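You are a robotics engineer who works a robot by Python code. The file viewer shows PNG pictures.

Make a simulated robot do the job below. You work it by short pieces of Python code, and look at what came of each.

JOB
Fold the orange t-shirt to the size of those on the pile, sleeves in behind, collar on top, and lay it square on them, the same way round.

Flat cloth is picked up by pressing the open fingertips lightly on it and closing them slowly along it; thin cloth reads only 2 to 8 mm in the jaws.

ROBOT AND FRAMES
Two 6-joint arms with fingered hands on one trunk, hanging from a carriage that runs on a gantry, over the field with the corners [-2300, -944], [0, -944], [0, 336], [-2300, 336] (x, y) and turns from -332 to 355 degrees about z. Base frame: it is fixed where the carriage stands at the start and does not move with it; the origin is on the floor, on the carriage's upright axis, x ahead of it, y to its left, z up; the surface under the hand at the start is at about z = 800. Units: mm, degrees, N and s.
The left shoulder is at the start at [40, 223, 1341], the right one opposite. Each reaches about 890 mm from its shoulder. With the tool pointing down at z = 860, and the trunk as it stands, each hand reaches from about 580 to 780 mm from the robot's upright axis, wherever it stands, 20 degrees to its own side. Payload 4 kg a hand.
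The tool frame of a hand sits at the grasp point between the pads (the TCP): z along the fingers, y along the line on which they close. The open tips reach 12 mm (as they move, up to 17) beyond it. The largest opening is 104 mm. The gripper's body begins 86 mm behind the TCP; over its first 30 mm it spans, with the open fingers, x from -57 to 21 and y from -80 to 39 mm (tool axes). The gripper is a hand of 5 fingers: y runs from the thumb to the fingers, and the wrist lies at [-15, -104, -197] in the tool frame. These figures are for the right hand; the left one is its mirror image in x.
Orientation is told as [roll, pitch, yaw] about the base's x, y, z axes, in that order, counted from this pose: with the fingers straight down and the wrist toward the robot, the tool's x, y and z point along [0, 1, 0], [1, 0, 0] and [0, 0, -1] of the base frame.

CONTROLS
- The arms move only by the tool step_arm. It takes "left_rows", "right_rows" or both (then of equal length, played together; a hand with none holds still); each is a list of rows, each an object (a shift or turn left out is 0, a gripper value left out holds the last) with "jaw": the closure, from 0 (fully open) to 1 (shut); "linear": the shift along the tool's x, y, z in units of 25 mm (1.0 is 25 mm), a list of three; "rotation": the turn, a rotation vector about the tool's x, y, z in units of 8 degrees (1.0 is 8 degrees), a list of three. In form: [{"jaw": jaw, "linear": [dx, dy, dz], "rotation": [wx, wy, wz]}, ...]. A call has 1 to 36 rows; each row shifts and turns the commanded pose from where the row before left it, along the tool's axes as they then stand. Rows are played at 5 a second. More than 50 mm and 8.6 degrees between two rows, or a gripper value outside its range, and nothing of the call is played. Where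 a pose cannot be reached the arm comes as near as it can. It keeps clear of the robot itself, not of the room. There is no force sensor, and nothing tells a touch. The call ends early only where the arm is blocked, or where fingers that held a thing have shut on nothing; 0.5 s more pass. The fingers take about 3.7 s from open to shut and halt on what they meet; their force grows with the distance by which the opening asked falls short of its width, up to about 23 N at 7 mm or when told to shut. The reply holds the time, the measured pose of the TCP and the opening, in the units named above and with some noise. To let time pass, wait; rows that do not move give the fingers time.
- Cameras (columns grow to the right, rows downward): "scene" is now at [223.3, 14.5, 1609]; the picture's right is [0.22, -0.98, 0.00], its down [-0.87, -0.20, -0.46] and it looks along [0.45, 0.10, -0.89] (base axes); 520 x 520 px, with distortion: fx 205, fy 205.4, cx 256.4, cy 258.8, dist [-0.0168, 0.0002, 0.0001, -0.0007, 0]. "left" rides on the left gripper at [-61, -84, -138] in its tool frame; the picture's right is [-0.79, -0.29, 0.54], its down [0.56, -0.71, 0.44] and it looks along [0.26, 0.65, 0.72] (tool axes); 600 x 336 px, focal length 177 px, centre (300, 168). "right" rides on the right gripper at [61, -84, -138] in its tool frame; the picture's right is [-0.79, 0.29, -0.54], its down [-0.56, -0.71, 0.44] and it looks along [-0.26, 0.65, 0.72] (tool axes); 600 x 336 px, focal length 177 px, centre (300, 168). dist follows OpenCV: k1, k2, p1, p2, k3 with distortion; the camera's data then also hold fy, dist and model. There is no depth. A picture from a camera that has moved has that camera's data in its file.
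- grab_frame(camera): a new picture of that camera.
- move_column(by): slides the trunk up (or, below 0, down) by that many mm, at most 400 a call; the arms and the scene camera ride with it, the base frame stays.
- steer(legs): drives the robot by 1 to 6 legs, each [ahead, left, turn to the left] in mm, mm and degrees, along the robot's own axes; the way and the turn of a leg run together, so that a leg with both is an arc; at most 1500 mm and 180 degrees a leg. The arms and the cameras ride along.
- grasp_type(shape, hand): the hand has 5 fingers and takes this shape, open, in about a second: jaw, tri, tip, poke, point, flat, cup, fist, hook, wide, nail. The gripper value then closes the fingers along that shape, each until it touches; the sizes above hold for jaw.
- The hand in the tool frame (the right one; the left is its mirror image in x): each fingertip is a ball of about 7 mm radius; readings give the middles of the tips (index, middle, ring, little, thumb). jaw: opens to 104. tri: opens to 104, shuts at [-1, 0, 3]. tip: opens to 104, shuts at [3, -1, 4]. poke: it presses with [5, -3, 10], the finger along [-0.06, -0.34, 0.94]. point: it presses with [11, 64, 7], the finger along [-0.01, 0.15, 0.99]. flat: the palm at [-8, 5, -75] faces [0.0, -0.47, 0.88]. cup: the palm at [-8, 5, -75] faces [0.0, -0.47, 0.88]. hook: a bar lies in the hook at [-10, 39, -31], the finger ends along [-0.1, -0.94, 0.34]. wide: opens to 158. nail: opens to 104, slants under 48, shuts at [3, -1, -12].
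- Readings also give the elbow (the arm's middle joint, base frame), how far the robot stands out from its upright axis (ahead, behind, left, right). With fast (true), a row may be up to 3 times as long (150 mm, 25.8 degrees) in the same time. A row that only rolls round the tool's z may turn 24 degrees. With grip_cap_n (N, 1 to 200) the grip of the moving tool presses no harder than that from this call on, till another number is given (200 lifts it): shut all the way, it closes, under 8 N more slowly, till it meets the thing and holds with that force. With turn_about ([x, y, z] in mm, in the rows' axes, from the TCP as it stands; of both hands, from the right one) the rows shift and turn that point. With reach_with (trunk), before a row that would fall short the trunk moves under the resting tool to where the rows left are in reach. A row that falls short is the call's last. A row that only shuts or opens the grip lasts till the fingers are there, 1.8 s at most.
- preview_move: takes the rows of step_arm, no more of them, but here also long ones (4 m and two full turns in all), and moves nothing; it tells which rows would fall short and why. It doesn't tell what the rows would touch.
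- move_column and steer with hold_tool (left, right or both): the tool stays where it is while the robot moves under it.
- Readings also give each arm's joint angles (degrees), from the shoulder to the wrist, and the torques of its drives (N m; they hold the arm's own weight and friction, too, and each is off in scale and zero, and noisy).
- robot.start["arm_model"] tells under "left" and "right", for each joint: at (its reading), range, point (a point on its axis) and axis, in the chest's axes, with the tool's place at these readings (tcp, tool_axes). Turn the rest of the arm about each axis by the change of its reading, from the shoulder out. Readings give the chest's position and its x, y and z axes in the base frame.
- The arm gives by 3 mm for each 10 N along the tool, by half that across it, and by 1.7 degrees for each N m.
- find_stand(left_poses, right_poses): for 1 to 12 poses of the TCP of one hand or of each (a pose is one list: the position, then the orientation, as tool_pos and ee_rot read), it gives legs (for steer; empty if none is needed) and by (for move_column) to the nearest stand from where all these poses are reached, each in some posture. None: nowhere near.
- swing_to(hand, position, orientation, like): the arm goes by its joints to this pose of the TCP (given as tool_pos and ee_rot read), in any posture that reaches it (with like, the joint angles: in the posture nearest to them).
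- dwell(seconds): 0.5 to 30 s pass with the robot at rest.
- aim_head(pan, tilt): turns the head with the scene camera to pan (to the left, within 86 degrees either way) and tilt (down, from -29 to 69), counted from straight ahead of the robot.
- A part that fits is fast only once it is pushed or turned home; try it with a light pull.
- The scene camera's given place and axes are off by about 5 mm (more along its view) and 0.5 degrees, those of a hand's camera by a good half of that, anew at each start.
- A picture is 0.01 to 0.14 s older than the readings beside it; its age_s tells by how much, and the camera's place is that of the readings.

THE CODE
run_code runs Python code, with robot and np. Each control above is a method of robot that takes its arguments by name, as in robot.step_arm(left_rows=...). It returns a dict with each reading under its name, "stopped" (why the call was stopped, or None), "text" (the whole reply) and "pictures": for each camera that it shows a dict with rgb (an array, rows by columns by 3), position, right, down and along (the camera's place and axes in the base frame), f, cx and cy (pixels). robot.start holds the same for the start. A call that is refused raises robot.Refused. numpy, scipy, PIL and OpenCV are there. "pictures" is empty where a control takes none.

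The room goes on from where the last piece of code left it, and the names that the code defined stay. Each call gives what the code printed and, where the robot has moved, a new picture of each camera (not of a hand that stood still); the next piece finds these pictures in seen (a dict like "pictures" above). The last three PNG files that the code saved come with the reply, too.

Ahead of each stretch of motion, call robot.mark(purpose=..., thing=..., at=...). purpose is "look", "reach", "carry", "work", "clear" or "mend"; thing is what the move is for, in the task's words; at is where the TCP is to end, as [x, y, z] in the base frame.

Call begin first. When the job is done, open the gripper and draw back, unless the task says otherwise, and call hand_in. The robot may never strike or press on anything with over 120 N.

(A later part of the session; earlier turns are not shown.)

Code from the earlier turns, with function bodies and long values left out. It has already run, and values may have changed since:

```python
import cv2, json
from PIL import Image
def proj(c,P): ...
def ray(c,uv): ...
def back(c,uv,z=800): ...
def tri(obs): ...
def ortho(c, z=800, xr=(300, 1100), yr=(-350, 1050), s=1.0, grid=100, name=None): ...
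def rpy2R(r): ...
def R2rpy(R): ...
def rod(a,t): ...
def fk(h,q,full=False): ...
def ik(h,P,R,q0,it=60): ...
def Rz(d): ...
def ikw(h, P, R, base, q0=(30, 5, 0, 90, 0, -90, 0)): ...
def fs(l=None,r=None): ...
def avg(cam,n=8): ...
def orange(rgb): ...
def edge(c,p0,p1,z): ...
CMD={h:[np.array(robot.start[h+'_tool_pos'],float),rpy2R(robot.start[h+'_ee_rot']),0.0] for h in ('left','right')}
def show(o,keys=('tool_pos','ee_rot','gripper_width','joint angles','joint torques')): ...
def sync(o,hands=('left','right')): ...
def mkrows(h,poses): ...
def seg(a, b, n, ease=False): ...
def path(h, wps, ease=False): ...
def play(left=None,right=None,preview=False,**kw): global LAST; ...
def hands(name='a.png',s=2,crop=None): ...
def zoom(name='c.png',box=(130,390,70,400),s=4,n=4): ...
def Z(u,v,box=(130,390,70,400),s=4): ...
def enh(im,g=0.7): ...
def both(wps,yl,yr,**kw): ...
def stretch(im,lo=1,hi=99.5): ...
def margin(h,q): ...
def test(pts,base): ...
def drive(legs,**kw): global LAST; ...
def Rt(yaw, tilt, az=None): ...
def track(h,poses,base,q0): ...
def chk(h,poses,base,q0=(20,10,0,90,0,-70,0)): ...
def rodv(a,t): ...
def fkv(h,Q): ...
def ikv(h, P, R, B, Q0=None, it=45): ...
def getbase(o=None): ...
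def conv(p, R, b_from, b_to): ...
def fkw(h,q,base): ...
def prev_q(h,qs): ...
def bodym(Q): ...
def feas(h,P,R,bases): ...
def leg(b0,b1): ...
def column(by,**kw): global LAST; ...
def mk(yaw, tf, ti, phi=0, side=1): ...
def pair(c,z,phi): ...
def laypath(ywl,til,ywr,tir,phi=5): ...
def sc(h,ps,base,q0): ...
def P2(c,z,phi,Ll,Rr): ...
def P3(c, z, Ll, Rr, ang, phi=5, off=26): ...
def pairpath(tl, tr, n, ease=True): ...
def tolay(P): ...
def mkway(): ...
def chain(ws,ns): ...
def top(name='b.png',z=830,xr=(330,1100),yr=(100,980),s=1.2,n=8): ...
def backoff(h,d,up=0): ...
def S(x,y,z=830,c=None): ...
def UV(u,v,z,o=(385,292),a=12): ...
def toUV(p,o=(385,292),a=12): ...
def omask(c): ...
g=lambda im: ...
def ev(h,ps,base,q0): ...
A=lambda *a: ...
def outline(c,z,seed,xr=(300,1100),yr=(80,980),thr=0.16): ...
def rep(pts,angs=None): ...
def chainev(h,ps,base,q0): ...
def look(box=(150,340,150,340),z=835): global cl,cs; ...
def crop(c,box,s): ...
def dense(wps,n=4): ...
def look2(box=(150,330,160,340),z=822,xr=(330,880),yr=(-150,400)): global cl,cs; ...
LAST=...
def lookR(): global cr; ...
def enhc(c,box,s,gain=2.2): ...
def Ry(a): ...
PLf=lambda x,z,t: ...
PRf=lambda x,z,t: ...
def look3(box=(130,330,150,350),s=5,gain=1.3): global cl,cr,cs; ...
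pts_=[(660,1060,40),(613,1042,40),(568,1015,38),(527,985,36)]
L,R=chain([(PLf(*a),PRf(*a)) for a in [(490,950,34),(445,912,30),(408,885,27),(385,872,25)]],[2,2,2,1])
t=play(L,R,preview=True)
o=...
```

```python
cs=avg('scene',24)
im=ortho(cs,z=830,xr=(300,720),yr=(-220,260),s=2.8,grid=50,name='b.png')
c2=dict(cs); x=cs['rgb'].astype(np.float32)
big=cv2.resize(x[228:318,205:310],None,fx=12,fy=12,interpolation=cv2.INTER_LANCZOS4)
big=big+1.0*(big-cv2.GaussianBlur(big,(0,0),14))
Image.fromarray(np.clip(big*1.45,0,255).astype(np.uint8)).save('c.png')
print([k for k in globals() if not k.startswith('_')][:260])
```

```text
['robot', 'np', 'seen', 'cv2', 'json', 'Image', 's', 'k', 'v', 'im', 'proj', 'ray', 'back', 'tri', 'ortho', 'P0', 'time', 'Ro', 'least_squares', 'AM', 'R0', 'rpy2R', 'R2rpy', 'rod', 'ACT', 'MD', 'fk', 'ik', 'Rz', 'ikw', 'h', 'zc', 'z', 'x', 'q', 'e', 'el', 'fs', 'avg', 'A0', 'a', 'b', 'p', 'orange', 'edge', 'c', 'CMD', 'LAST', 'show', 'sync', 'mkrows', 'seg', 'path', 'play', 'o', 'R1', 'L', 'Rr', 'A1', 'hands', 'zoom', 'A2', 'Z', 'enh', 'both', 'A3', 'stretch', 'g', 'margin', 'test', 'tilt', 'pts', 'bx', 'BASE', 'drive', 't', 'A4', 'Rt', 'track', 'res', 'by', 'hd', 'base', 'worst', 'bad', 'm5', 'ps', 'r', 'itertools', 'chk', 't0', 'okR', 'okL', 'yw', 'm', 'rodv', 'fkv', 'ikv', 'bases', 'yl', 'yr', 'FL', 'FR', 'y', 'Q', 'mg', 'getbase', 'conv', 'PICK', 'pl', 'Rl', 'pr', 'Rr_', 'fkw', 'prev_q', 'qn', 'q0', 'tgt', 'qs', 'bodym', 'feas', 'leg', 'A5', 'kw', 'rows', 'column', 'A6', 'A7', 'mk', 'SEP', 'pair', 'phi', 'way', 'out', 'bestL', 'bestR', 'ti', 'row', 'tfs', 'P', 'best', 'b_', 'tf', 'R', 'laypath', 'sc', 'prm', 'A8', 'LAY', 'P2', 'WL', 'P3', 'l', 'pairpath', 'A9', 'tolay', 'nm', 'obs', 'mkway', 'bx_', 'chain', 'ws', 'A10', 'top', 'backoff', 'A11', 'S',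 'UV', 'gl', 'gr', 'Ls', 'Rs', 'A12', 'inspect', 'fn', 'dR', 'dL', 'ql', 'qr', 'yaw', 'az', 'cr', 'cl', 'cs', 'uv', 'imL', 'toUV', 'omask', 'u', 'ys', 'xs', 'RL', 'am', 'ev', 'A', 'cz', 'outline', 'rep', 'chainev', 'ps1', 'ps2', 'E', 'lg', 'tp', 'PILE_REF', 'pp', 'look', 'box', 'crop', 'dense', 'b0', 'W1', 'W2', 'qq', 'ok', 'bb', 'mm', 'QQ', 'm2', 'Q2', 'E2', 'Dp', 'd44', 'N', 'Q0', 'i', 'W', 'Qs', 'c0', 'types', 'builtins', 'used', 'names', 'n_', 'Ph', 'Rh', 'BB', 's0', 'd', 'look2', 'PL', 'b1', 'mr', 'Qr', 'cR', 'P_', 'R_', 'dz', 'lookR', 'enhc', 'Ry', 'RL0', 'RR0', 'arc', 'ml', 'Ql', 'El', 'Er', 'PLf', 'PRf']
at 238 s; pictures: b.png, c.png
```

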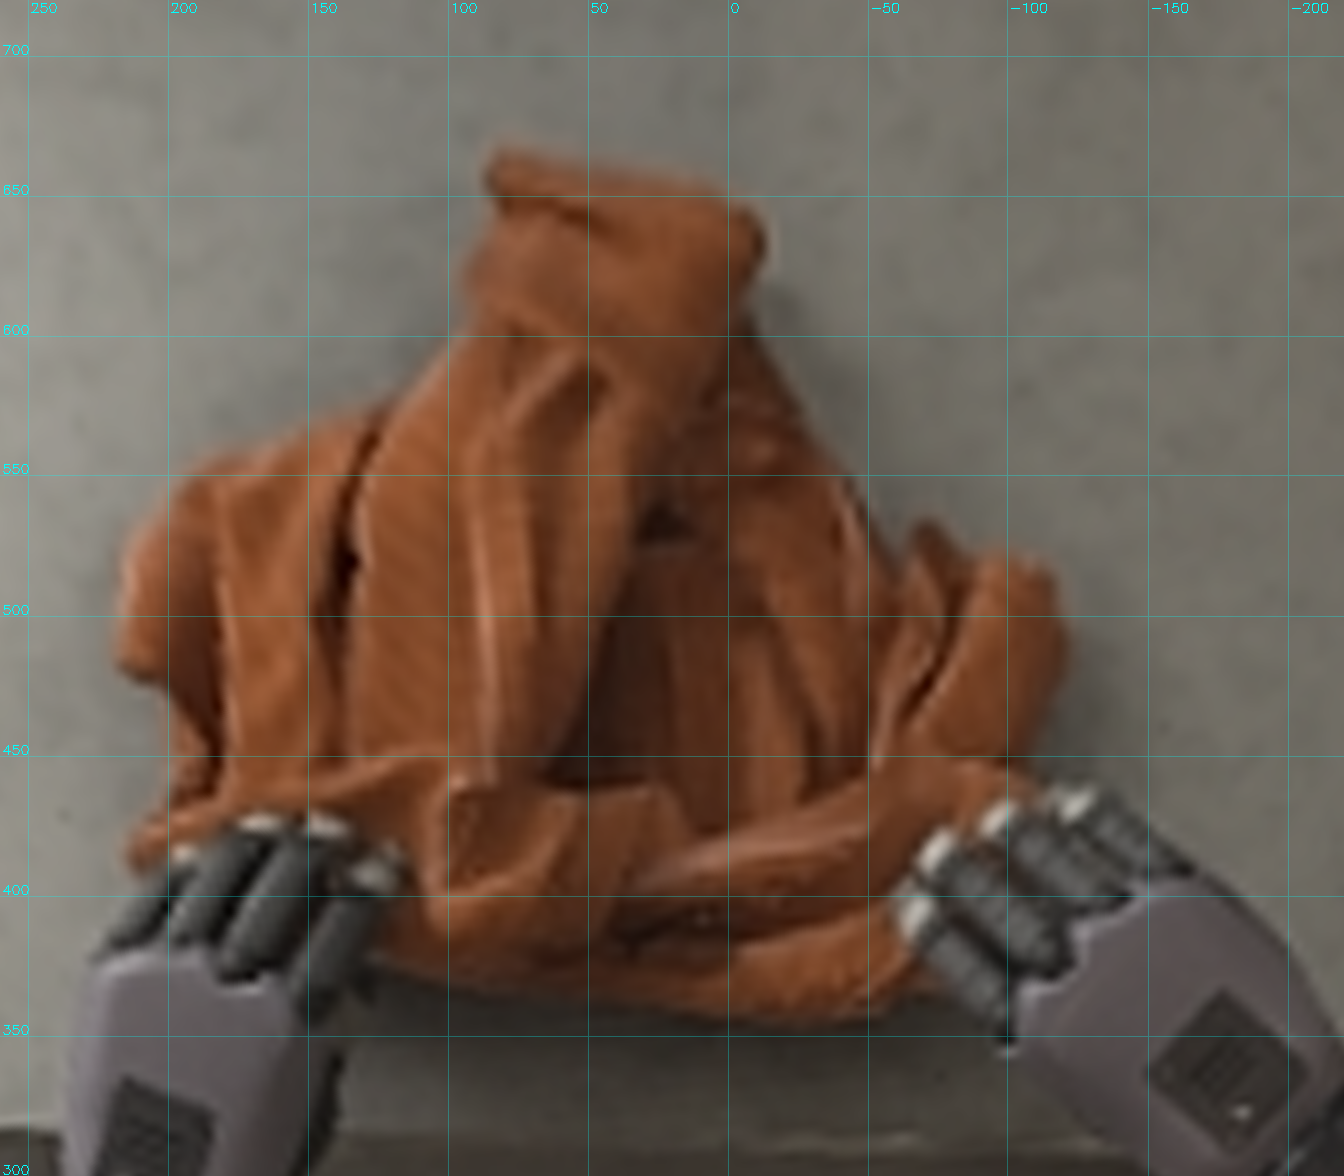

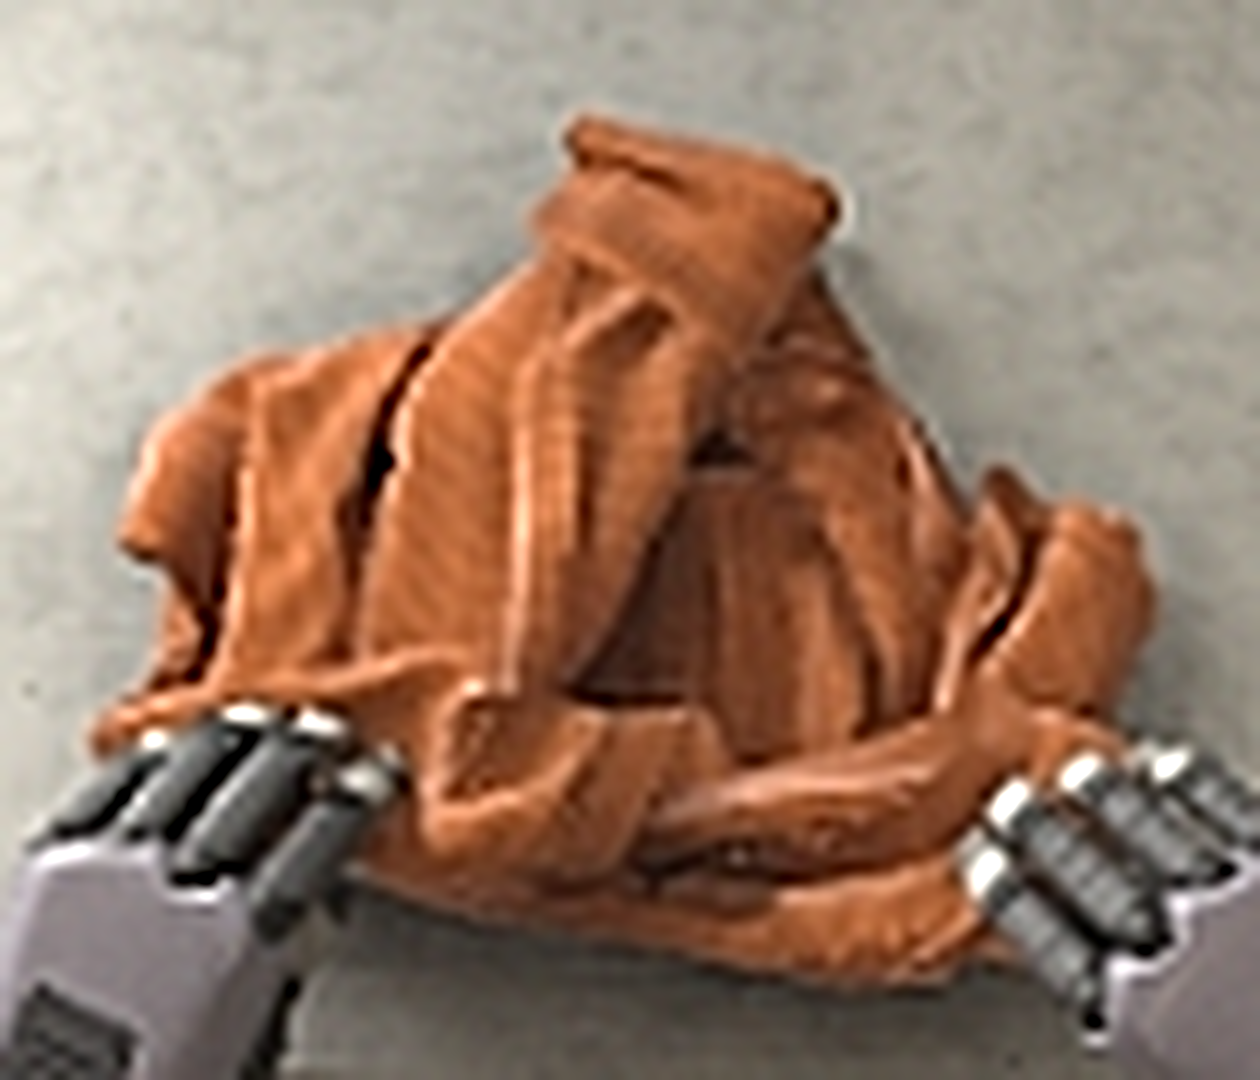

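```python
ims=[]
for i in range(13):
    v=globals()['A%d'%i]
    if isinstance(v,dict) and 'rgb' in v:
        print(i,v['rgb'].shape,np.round(v['position']))
        if v['rgb'].shape[0]==520: ims.append((i,v))
    else: print(i,type(v))
ortho(ims[0][1],z=803,xr=(200,1100),yr=(-450,620),s=1.2,grid=50,name='b.png')
tiles=[cv2.resize(v['rgb'][110:400,90:430],None,fx=1.3,fy=1.3) for i,v in ims][:12]
while len(tiles)%4: tiles.append(tiles[0]*0)
Image.fromarray(np.vstack([np.hstack(tiles[j:j+4]) for j in range(0,len(tiles),4)])).save('a.png')
```

```text
0 <class 'dict'>
1 <class 'dict'>
2 <class 'dict'>
3 <class 'dict'>
4 <class 'dict'>
5 <class 'dict'>
6 <class 'dict'>
7 <class 'dict'>
8 <class 'dict'>
9 <class 'dict'>
10 <class 'dict'>
11 <class 'dict'>
12 <class 'dict'>
Traceback (most recent call last):
  File "code123", line 8, in <module>
    ortho(ims[0][1],z=803,xr=(200,1100),yr=(-450,620),s=1.2,grid=50,name='b.png')
          ~~~^^^
IndexError: list index out of range
at 238 s; pictures: none, as the robot has not moved
```

```python
ims=[]
for i in range(13):
    v=globals()['A%d'%i]; print(i,list(v.keys())[:4])
    if 'scene' in v: ims.append((i,v['scene']))
ortho(ims[0][1],z=803,xr=(200,1100),yr=(-450,620),s=1.2,grid=50,name='b.png')
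tiles=[cv2.resize(v['rgb'][110:400,90:430],None,fx=1.3,fy=1.3) for i,v in ims][:12]
while len(tiles)%4: tiles.append(tiles[0]*0)
Image.fromarray(np.vstack([np.hstack(tiles[j:j+4]) for j in range(0,len(tiles),4)])).save('a.png')
```

```text
0 ['scene', 'left', 'right']
1 ['scene', 'left', 'right']
2 ['scene', 'left', 'right']
3 ['scene', 'left', 'right']
4 ['scene', 'left', 'right']
5 ['scene', 'left', 'right']
6 ['scene', 'left', 'right']
7 ['scene', 'left']
8 ['scene', 'left', 'right']
9 ['scene', 'left', 'right']
10 ['scene', 'left', 'right']
11 ['scene', 'left', 'right']
12 ['scene', 'left', 'right']
at 238 s; pictures: b.png, a.png
```

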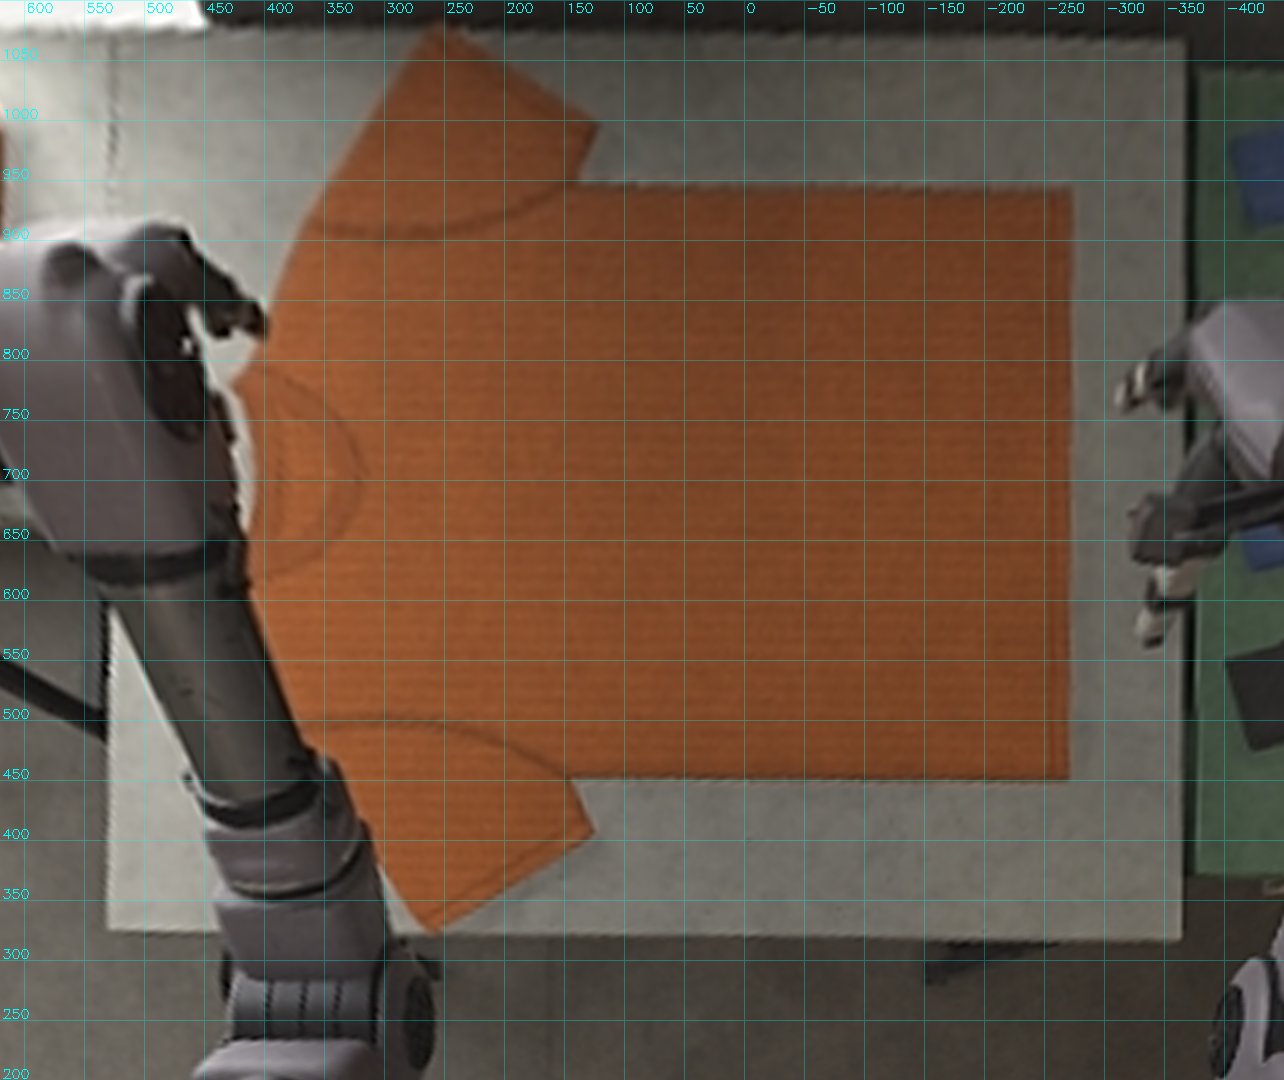

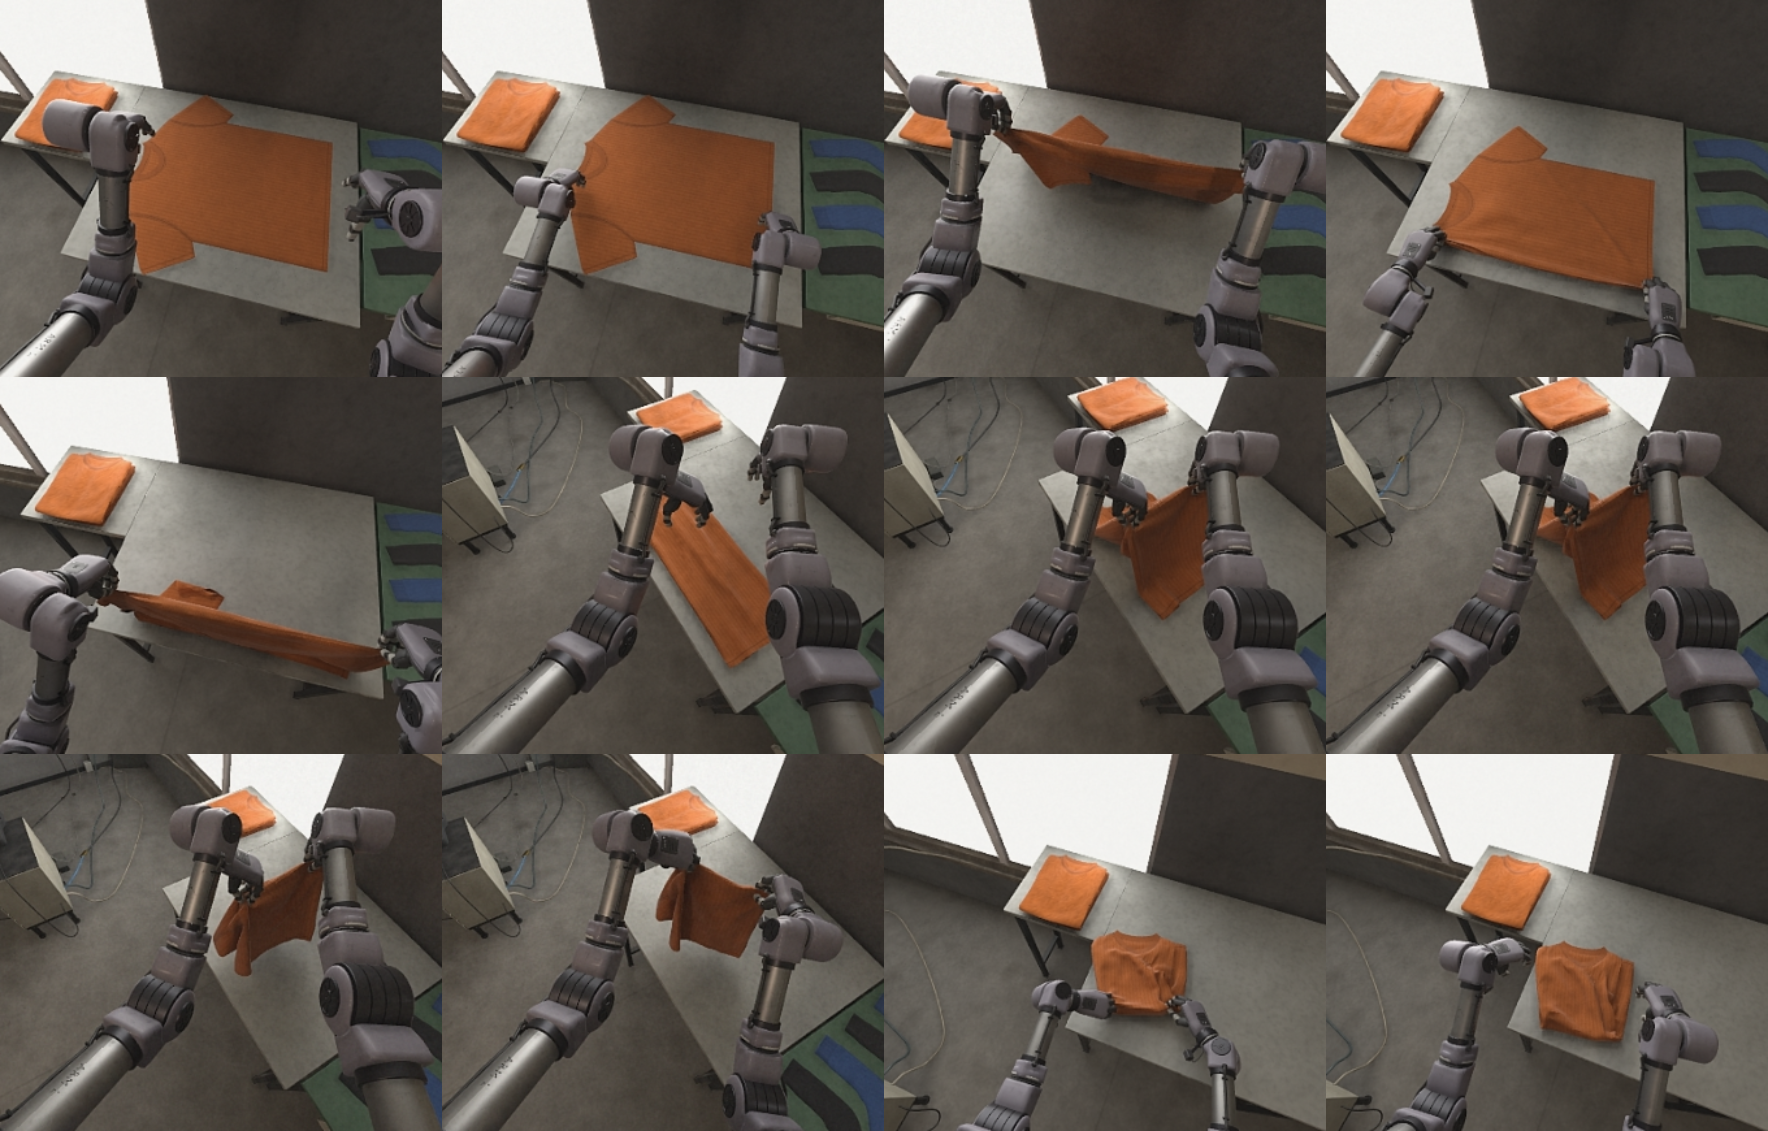

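```python
robot.mark(purpose='mend',thing='orange t-shirt, hem corner',at=[620,130,930])
p=CMD['left'][0]; Rm=CMD['left'][1]
L=path('left',[(p-Rm[:,2]*8,None,0.5,6),(p-Rm[:,2]*55+A(0,0,10),None,0.45,2),(A(430,150,975),Rt(-30,38,-25),0.4,4),(A(600,150,935),Rt(-40,8,-40),0.4,6)])
t=play(L,preview=True); print(t[:150])
if 'fall short' not in t:
    o=play(L); show(o); cl=avg('left',6); Image.fromarray(enhc(cl,(0,336,200,600),3.6,1.5)).save('a.png'); cs=avg('scene',12); ortho(cs,z=830,xr=(300,720),yr=(-220,260),s=2.2,grid=50,name='b.png')
```

```text
every row is in reach
left fingertips at the last pose, as now bent (base frame): [[607.0, 135.0, 931.0], [615.0, 150.0, 931.0], [624.0, 164.0, 936.0]
t 242.6 stopped None base [-90.4, 18.9, -0.4] chest [-88.4, 20.1, 1287.4]
  left [600.0, 150.3, 933.8] [-0.3, -7.9, -39.9] 62.0 [41.1, -5.9, 0.0, 71.4, 21.7, -76.0, -35.3] [19.57, -2.95, 0.7, 8.22, -0.22, 1.04, -0.08] | cmd [600. 150. 935.]
  right [385.5, -81.4, 870.3] [-32.8, -46.1, 73.4] 7.6 [-10.5, 5.6, 0.0, 111.8, 82.6, -47.6, -95.0] [6.37, 1.03, 0.12, 7.18, 0.69, 0.2, 0.11] | cmd [385. -82. 872.]
at 243 s; pictures: scene, left, a.png, b.png
```

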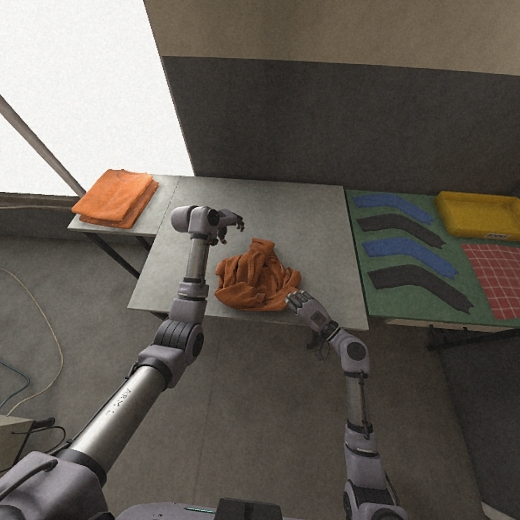

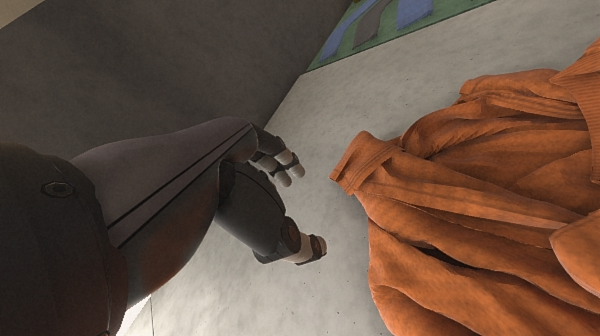

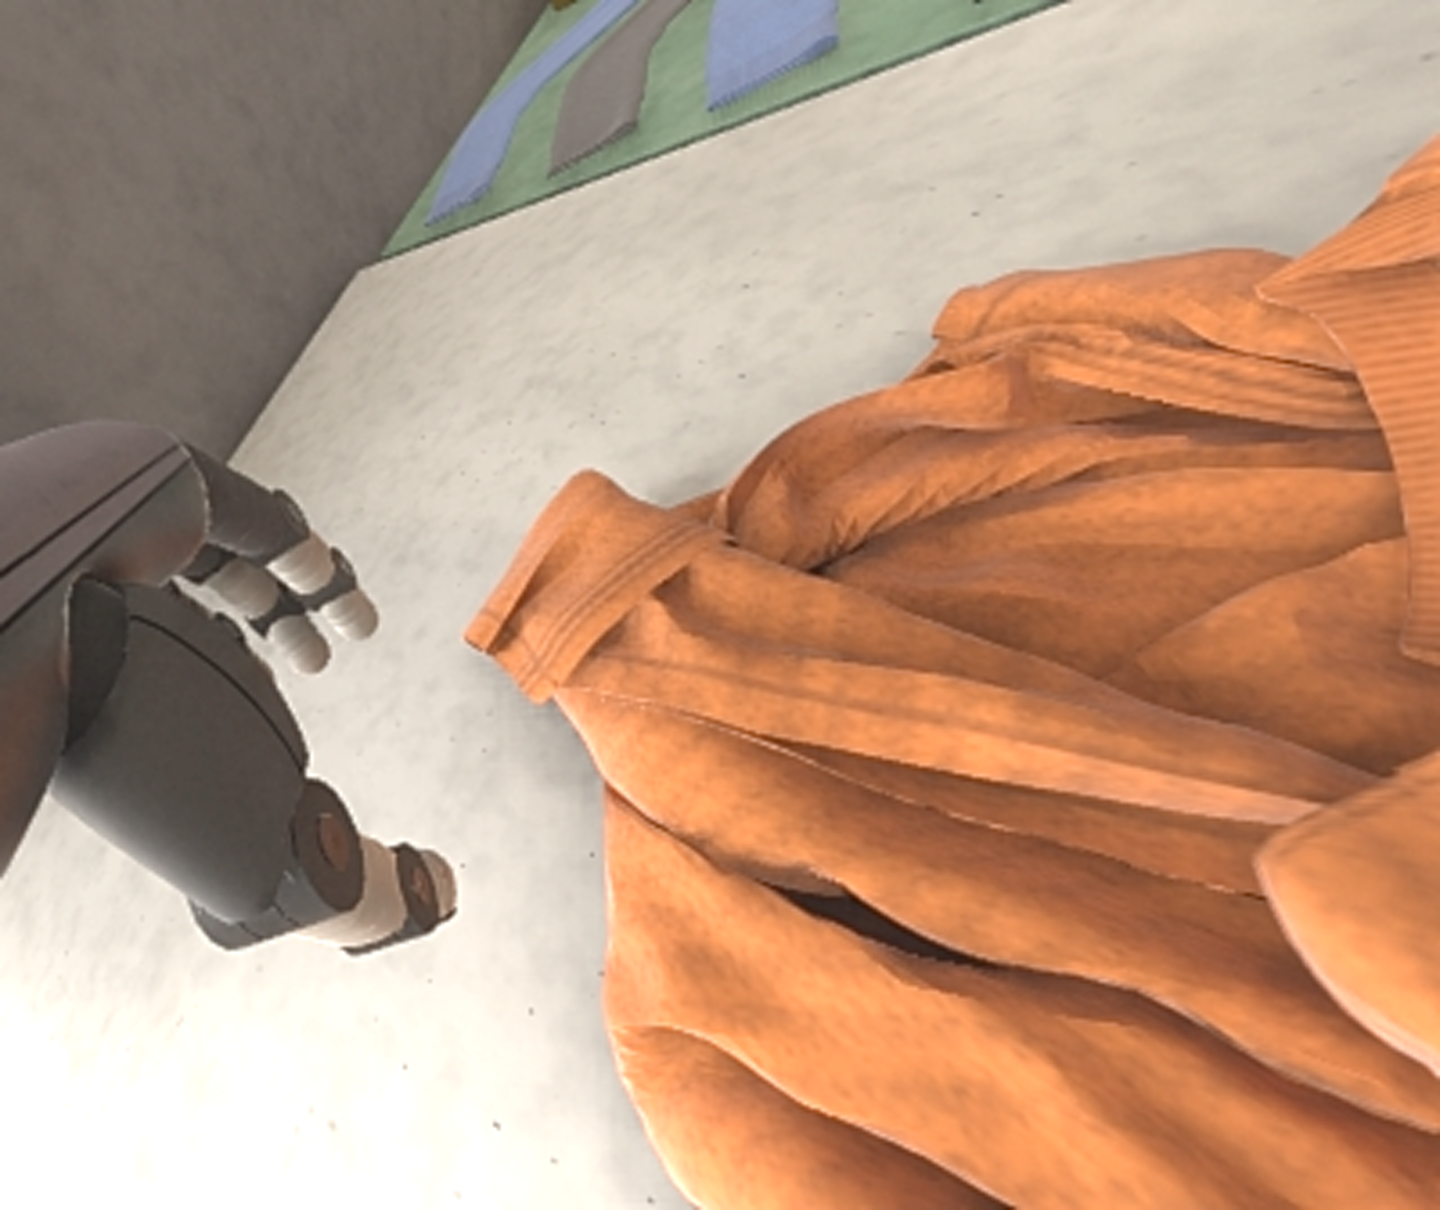

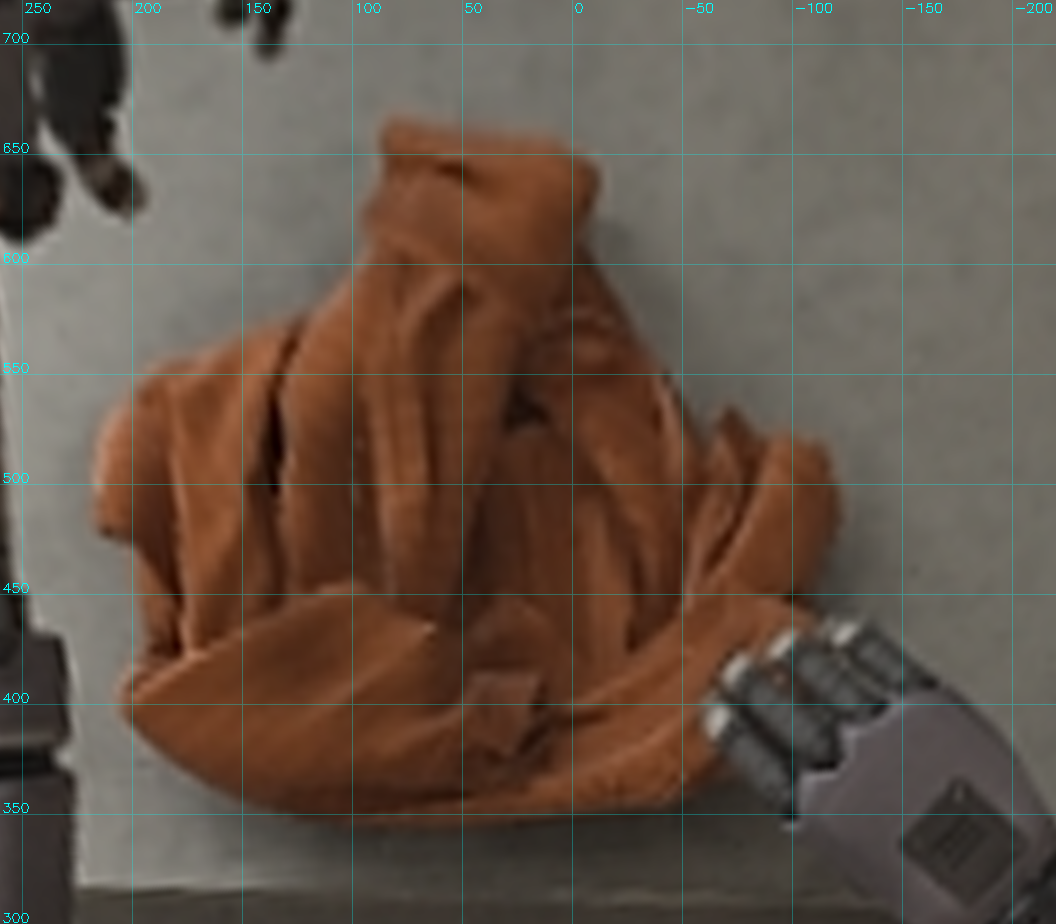

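```python
def so(x,y,z=830): return tuple(np.array(proj(cs,A(x,y,z))).ravel())
for nm,a,b_ in (('c1',(330.6,177.8),so(665,85)),('c2',(364,130.6),so(642,-10)),('c3',(348,194),so(620,93)),('c4',(400,146),so(585,15)),('gap',(440,256),so(522,137))):
    r=tri([(cl,a),(cs,b_)]); print(nm,r[0].round(0),np.round(r[1],1).tolist())
Image.fromarray(enhc(cl,(110,230,310,450),10,1.3)).save('a.png')
```

```text
c1 [649.  83. 852.] [[0.1, 0.0], [0.0, -0.0]]
c2 [628.  -9. 853.] [[1.1, 0.3], [0.0, -0.4]]
c3 [623.  93. 828.] [[0.9, 0.5], [0.1, -0.4]]
c4 [571.  16. 851.] [[-0.9, -0.5], [-0.1, 0.3]]
gap [503. 133. 863.] [[-1.3, -2.6], [-0.4, 0.3]]
at 243 s; pictures: a.png
```

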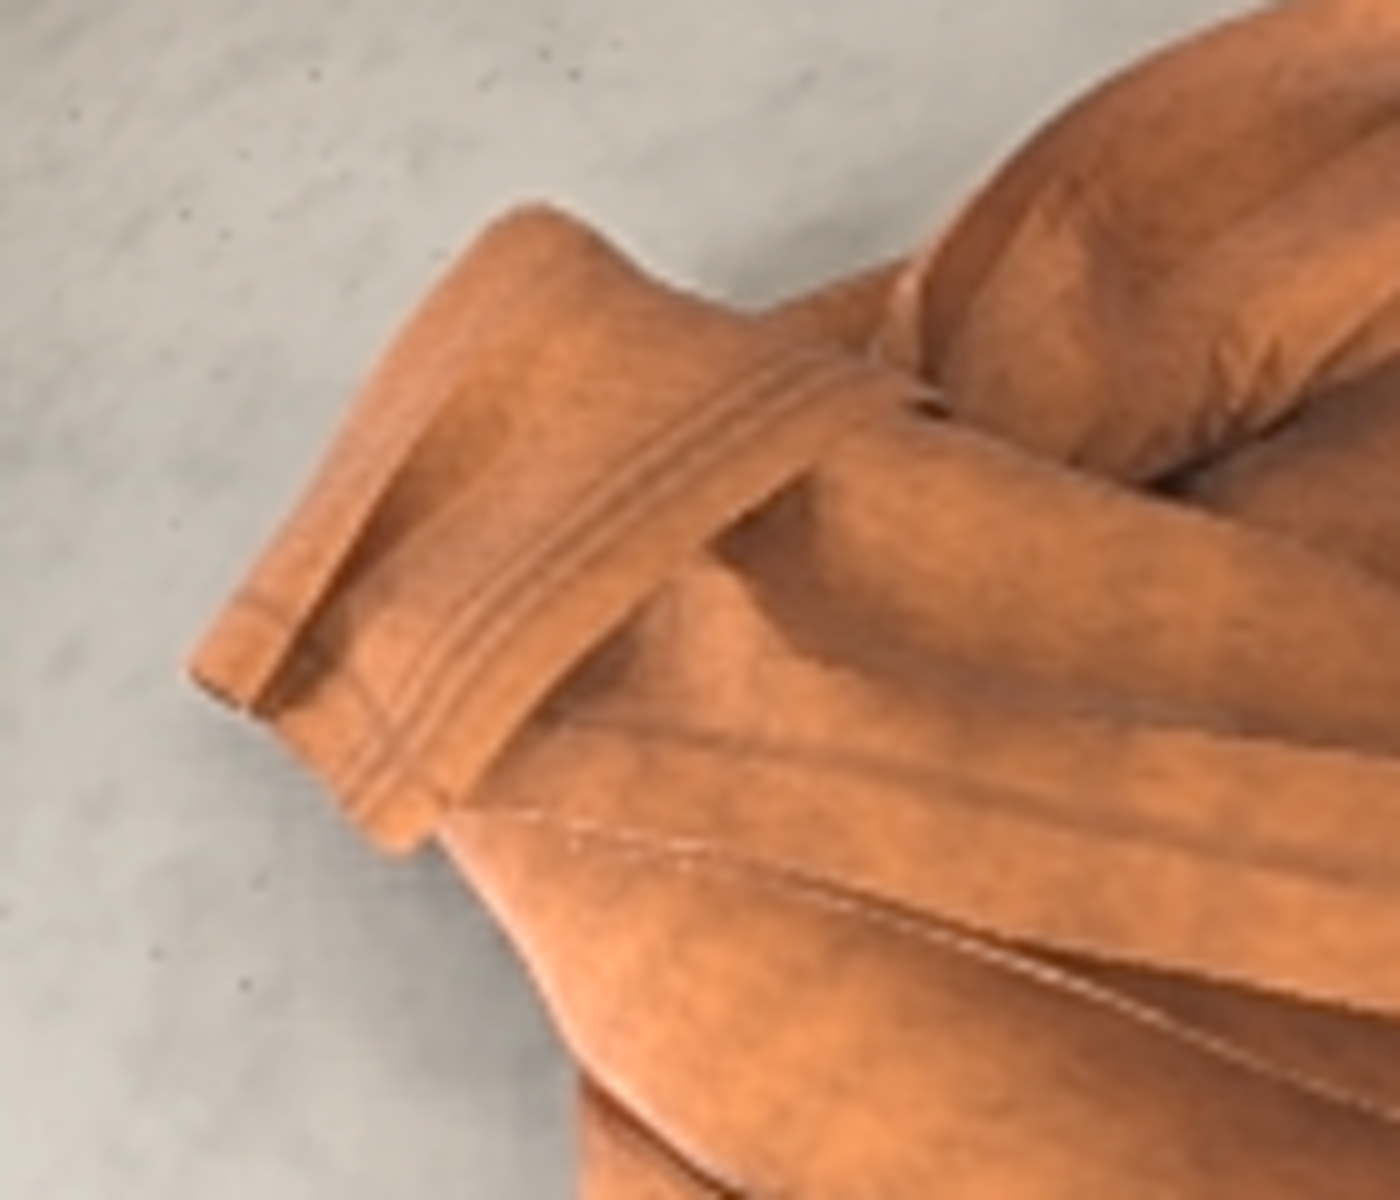

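```python
robot.mark(purpose='mend',thing='orange t-shirt, hem corner',at=[631,76,813])
L=path('left',[(A(631,78,885),Rt(-62,0),0.52,3),(A(631,76,826),None,None,3),(A(631,76,813),None,None,3),(None,None,None,1)])
t=play(L,preview=True); print(t[:200])
if 'fall short' not in t:
    o=play(L); show(o); cl=avg('left',4); Image.fromarray(enhc(cl,(60,336,200,520),4,1.4)).save('a.png')
```

```text
left hand would fall short: row 3, 4, 5, 6, 8 (row 3: the arm is stretched; short by 14.0 mm and 4.0 degrees; the last pose is in reach with the trunk moved by -150.0 mm; with reach_with the robot loo
at 243 s; pictures: scene
```

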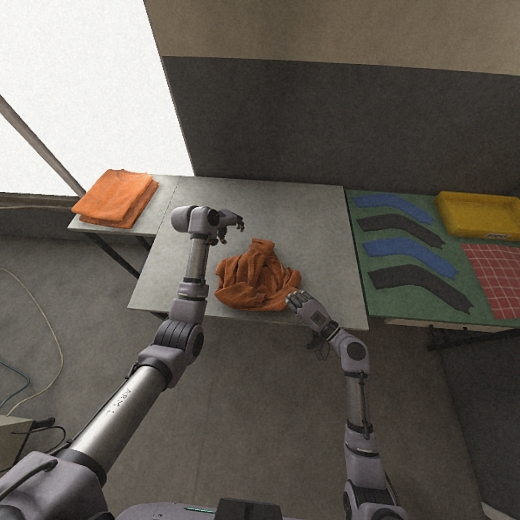

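```python
b=getbase()
for dz in (-130,-160,-190):
    bb=(b[0],b[1],b[2],b[3]+dz)
    print(dz,chainev('left',[(A(631,78,885),Rt(-62,0)),(A(631,76,813),Rt(-62,0))],bb,LAST['left_joint angles'])[0].round(0),chainev('right',[(CMD['right'][0],CMD['right'][1])],bb,LAST['right_joint angles'])[0].round(0))
o=column(-160,hold_tool='both'); show(o)
L=path('left',[(A(631,78,885),Rt(-62,0),0.52,3),(A(631,76,826),None,None,3),(A(631,76,813),None,None,3),(None,None,None,1)])
t=play(L,preview=True); print(t[:200])
if 'fall short' not in t:
    o=play(L); show(o); cl=avg('left',4); Image.fromarray(enhc(cl,(60,336,200,520),4,1.4)).save('a.png')
```

```text
-130 [12. 13.] [12.]
-160 [12. 12.] [8.]
-190 [12. 12.] [5.]
t 245.6 stopped None base [-90.4, 18.9, -0.4] chest [-88.4, 20.2, 1127.3]
  left [600.1, 150.5, 934.5] [-0.1, -8.1, -39.9] 62.0 [52.8, -6.6, 0.0, 80.5, 20.6, -94.5, -26.6] [21.34, -2.2, 0.62, 7.29, -0.07, 0.98, -0.07] | cmd [600.1 150.5 934.5]
  right [385.6, -81.7, 870.7] [-32.6, -46.0, 73.4] 7.6 [-5.4, 2.6, 0.0, 135.3, 59.9, -59.2, -61.9] [7.15, -0.64, 0.21, 7.0, 0.17, 0.8, 0.11] | cmd [385.6 -81.7 870.7]
every row is in reach
left fingertips at the last pose, as now bent (base frame): [[640.0, 38.0, 808.0], [657.0, 46.0, 808.0], [673.0, 55.0, 812.0], [693.0, 65.0, 824.0], [612.0, 110.0, 809.0]]
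t 248.1 stopped None base [-90.4, 18.9, -0.4] chest [-87.8, 20.2, 1127.7]
  left [633.0, 74.5, 818.8] [-0.1, -0.8, -62.4] 49.2 [67.7, -10.6, 0.0, 30.8, 26.2, -75.9, -54.3] [16.3, -0.71, 0.85, 4.62, -0.93, 0.41, -0.32] | cmd [631.  76. 813.]
  right [386.2, -81.7, 870.3] [-32.7, -46.0, 73.4] 7.6 [-5.5, 2.6, 0.0, 135.1, 60.1, -59.0, -62.1] [6.74, -0.05, 0.21, 6.84, 0.25, 0.84, 0.09] | cmd [385.6 -81.7 870.7]
at 248 s; pictures: scene, left, a.png
```

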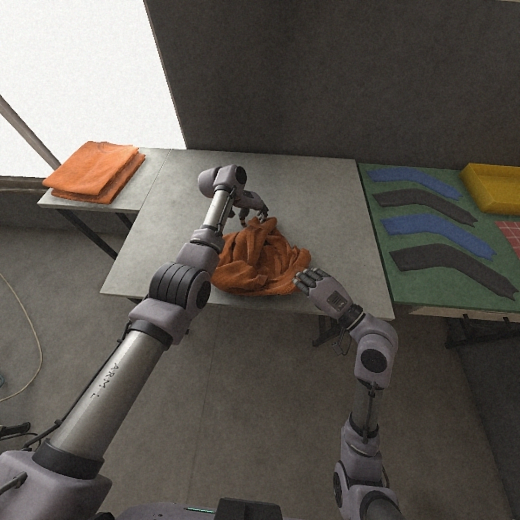

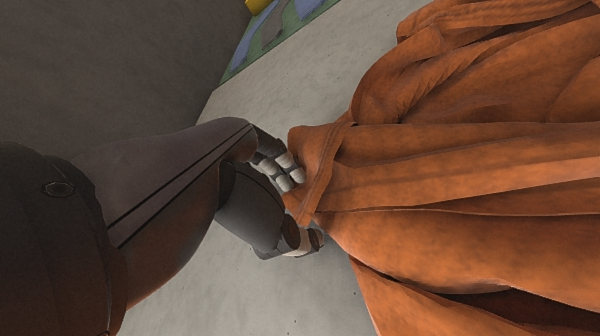

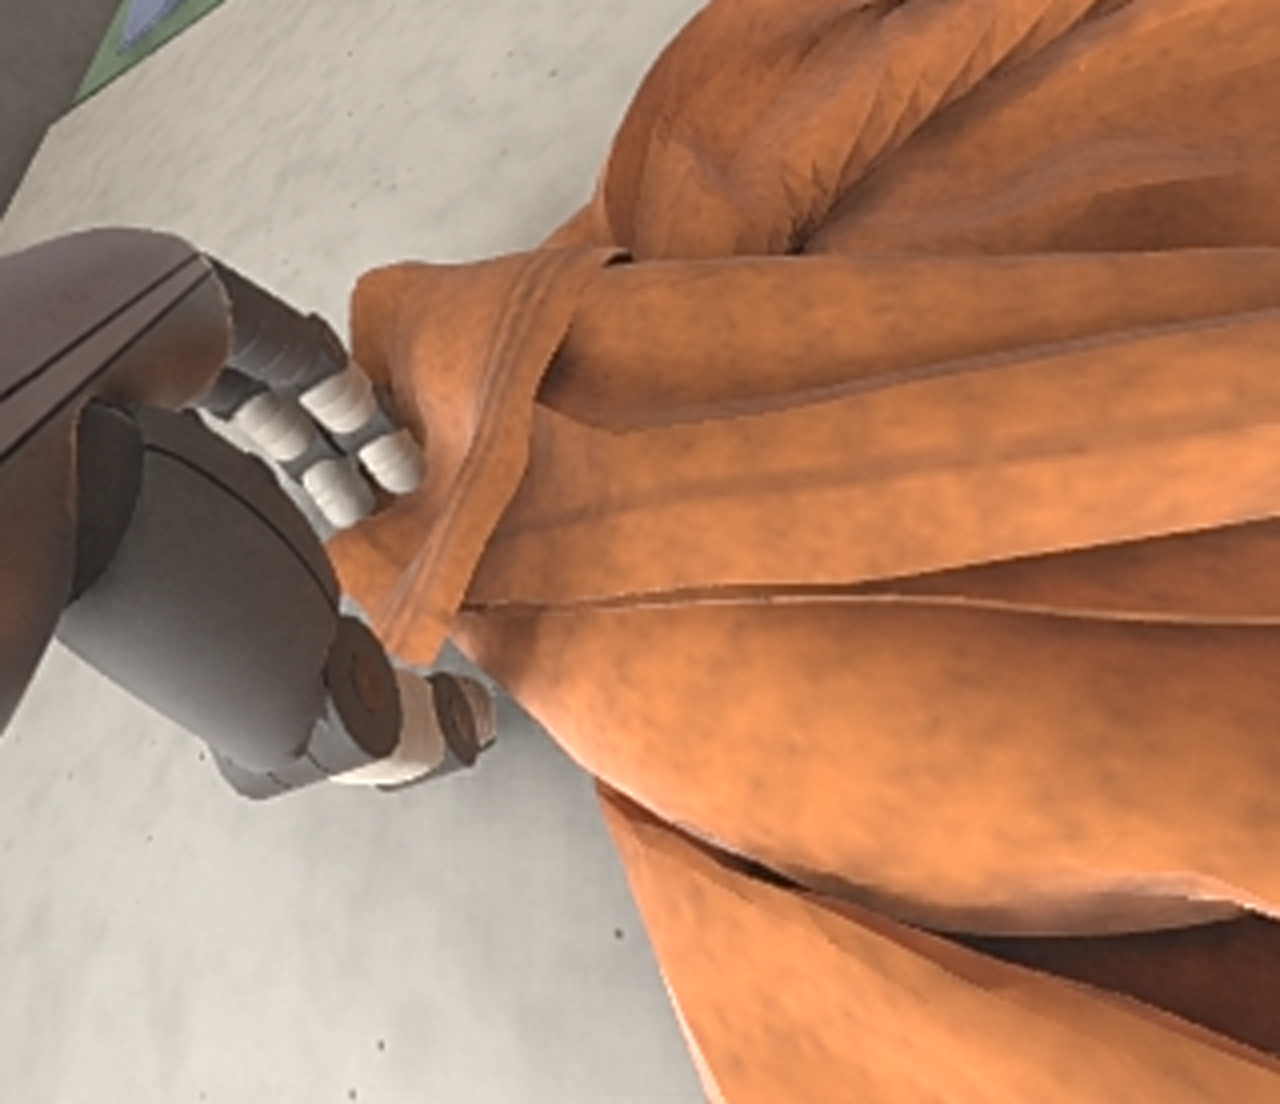

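```python
L=path('left',[(A(633,74,818),None,0.58,2),(A(638,64,821),None,1.0,10),(None,None,1.0,2)])
o=play(L); print(o['left_gripper_width'])
L=path('left',[(A(635,85,880),Rt(-58,3),None,3),(A(600,150,960),Rt(-50,10,-40),None,4)])
o=play(L); show(o); look3(box=(150,350,160,360))
```

```text
6.3
t 253.7 stopped None base [-90.4, 18.9, -0.4] chest [-88.3, 20.0, 1123.4]
  left [600.1, 149.5, 959.2] [1.9, -9.6, -50.4] 5.9 [56.8, -4.2, 0.0, 78.7, 29.1, -98.1, -33.6] [21.33, -1.98, 0.76, 6.93, -0.02, 1.09, -0.08] | cmd [600. 150. 960.]
  right [385.6, -82.0, 870.4] [-32.7, -46.0, 73.4] 7.6 [-5.1, 2.5, 0.0, 135.6, 59.6, -59.5, -61.3] [6.43, -0.61, 0.19, 6.69, 0.24, 0.87, 0.08] | cmd [385.6 -81.7 870.7]
at 254 s; pictures: scene, left, a.png, c.png
```

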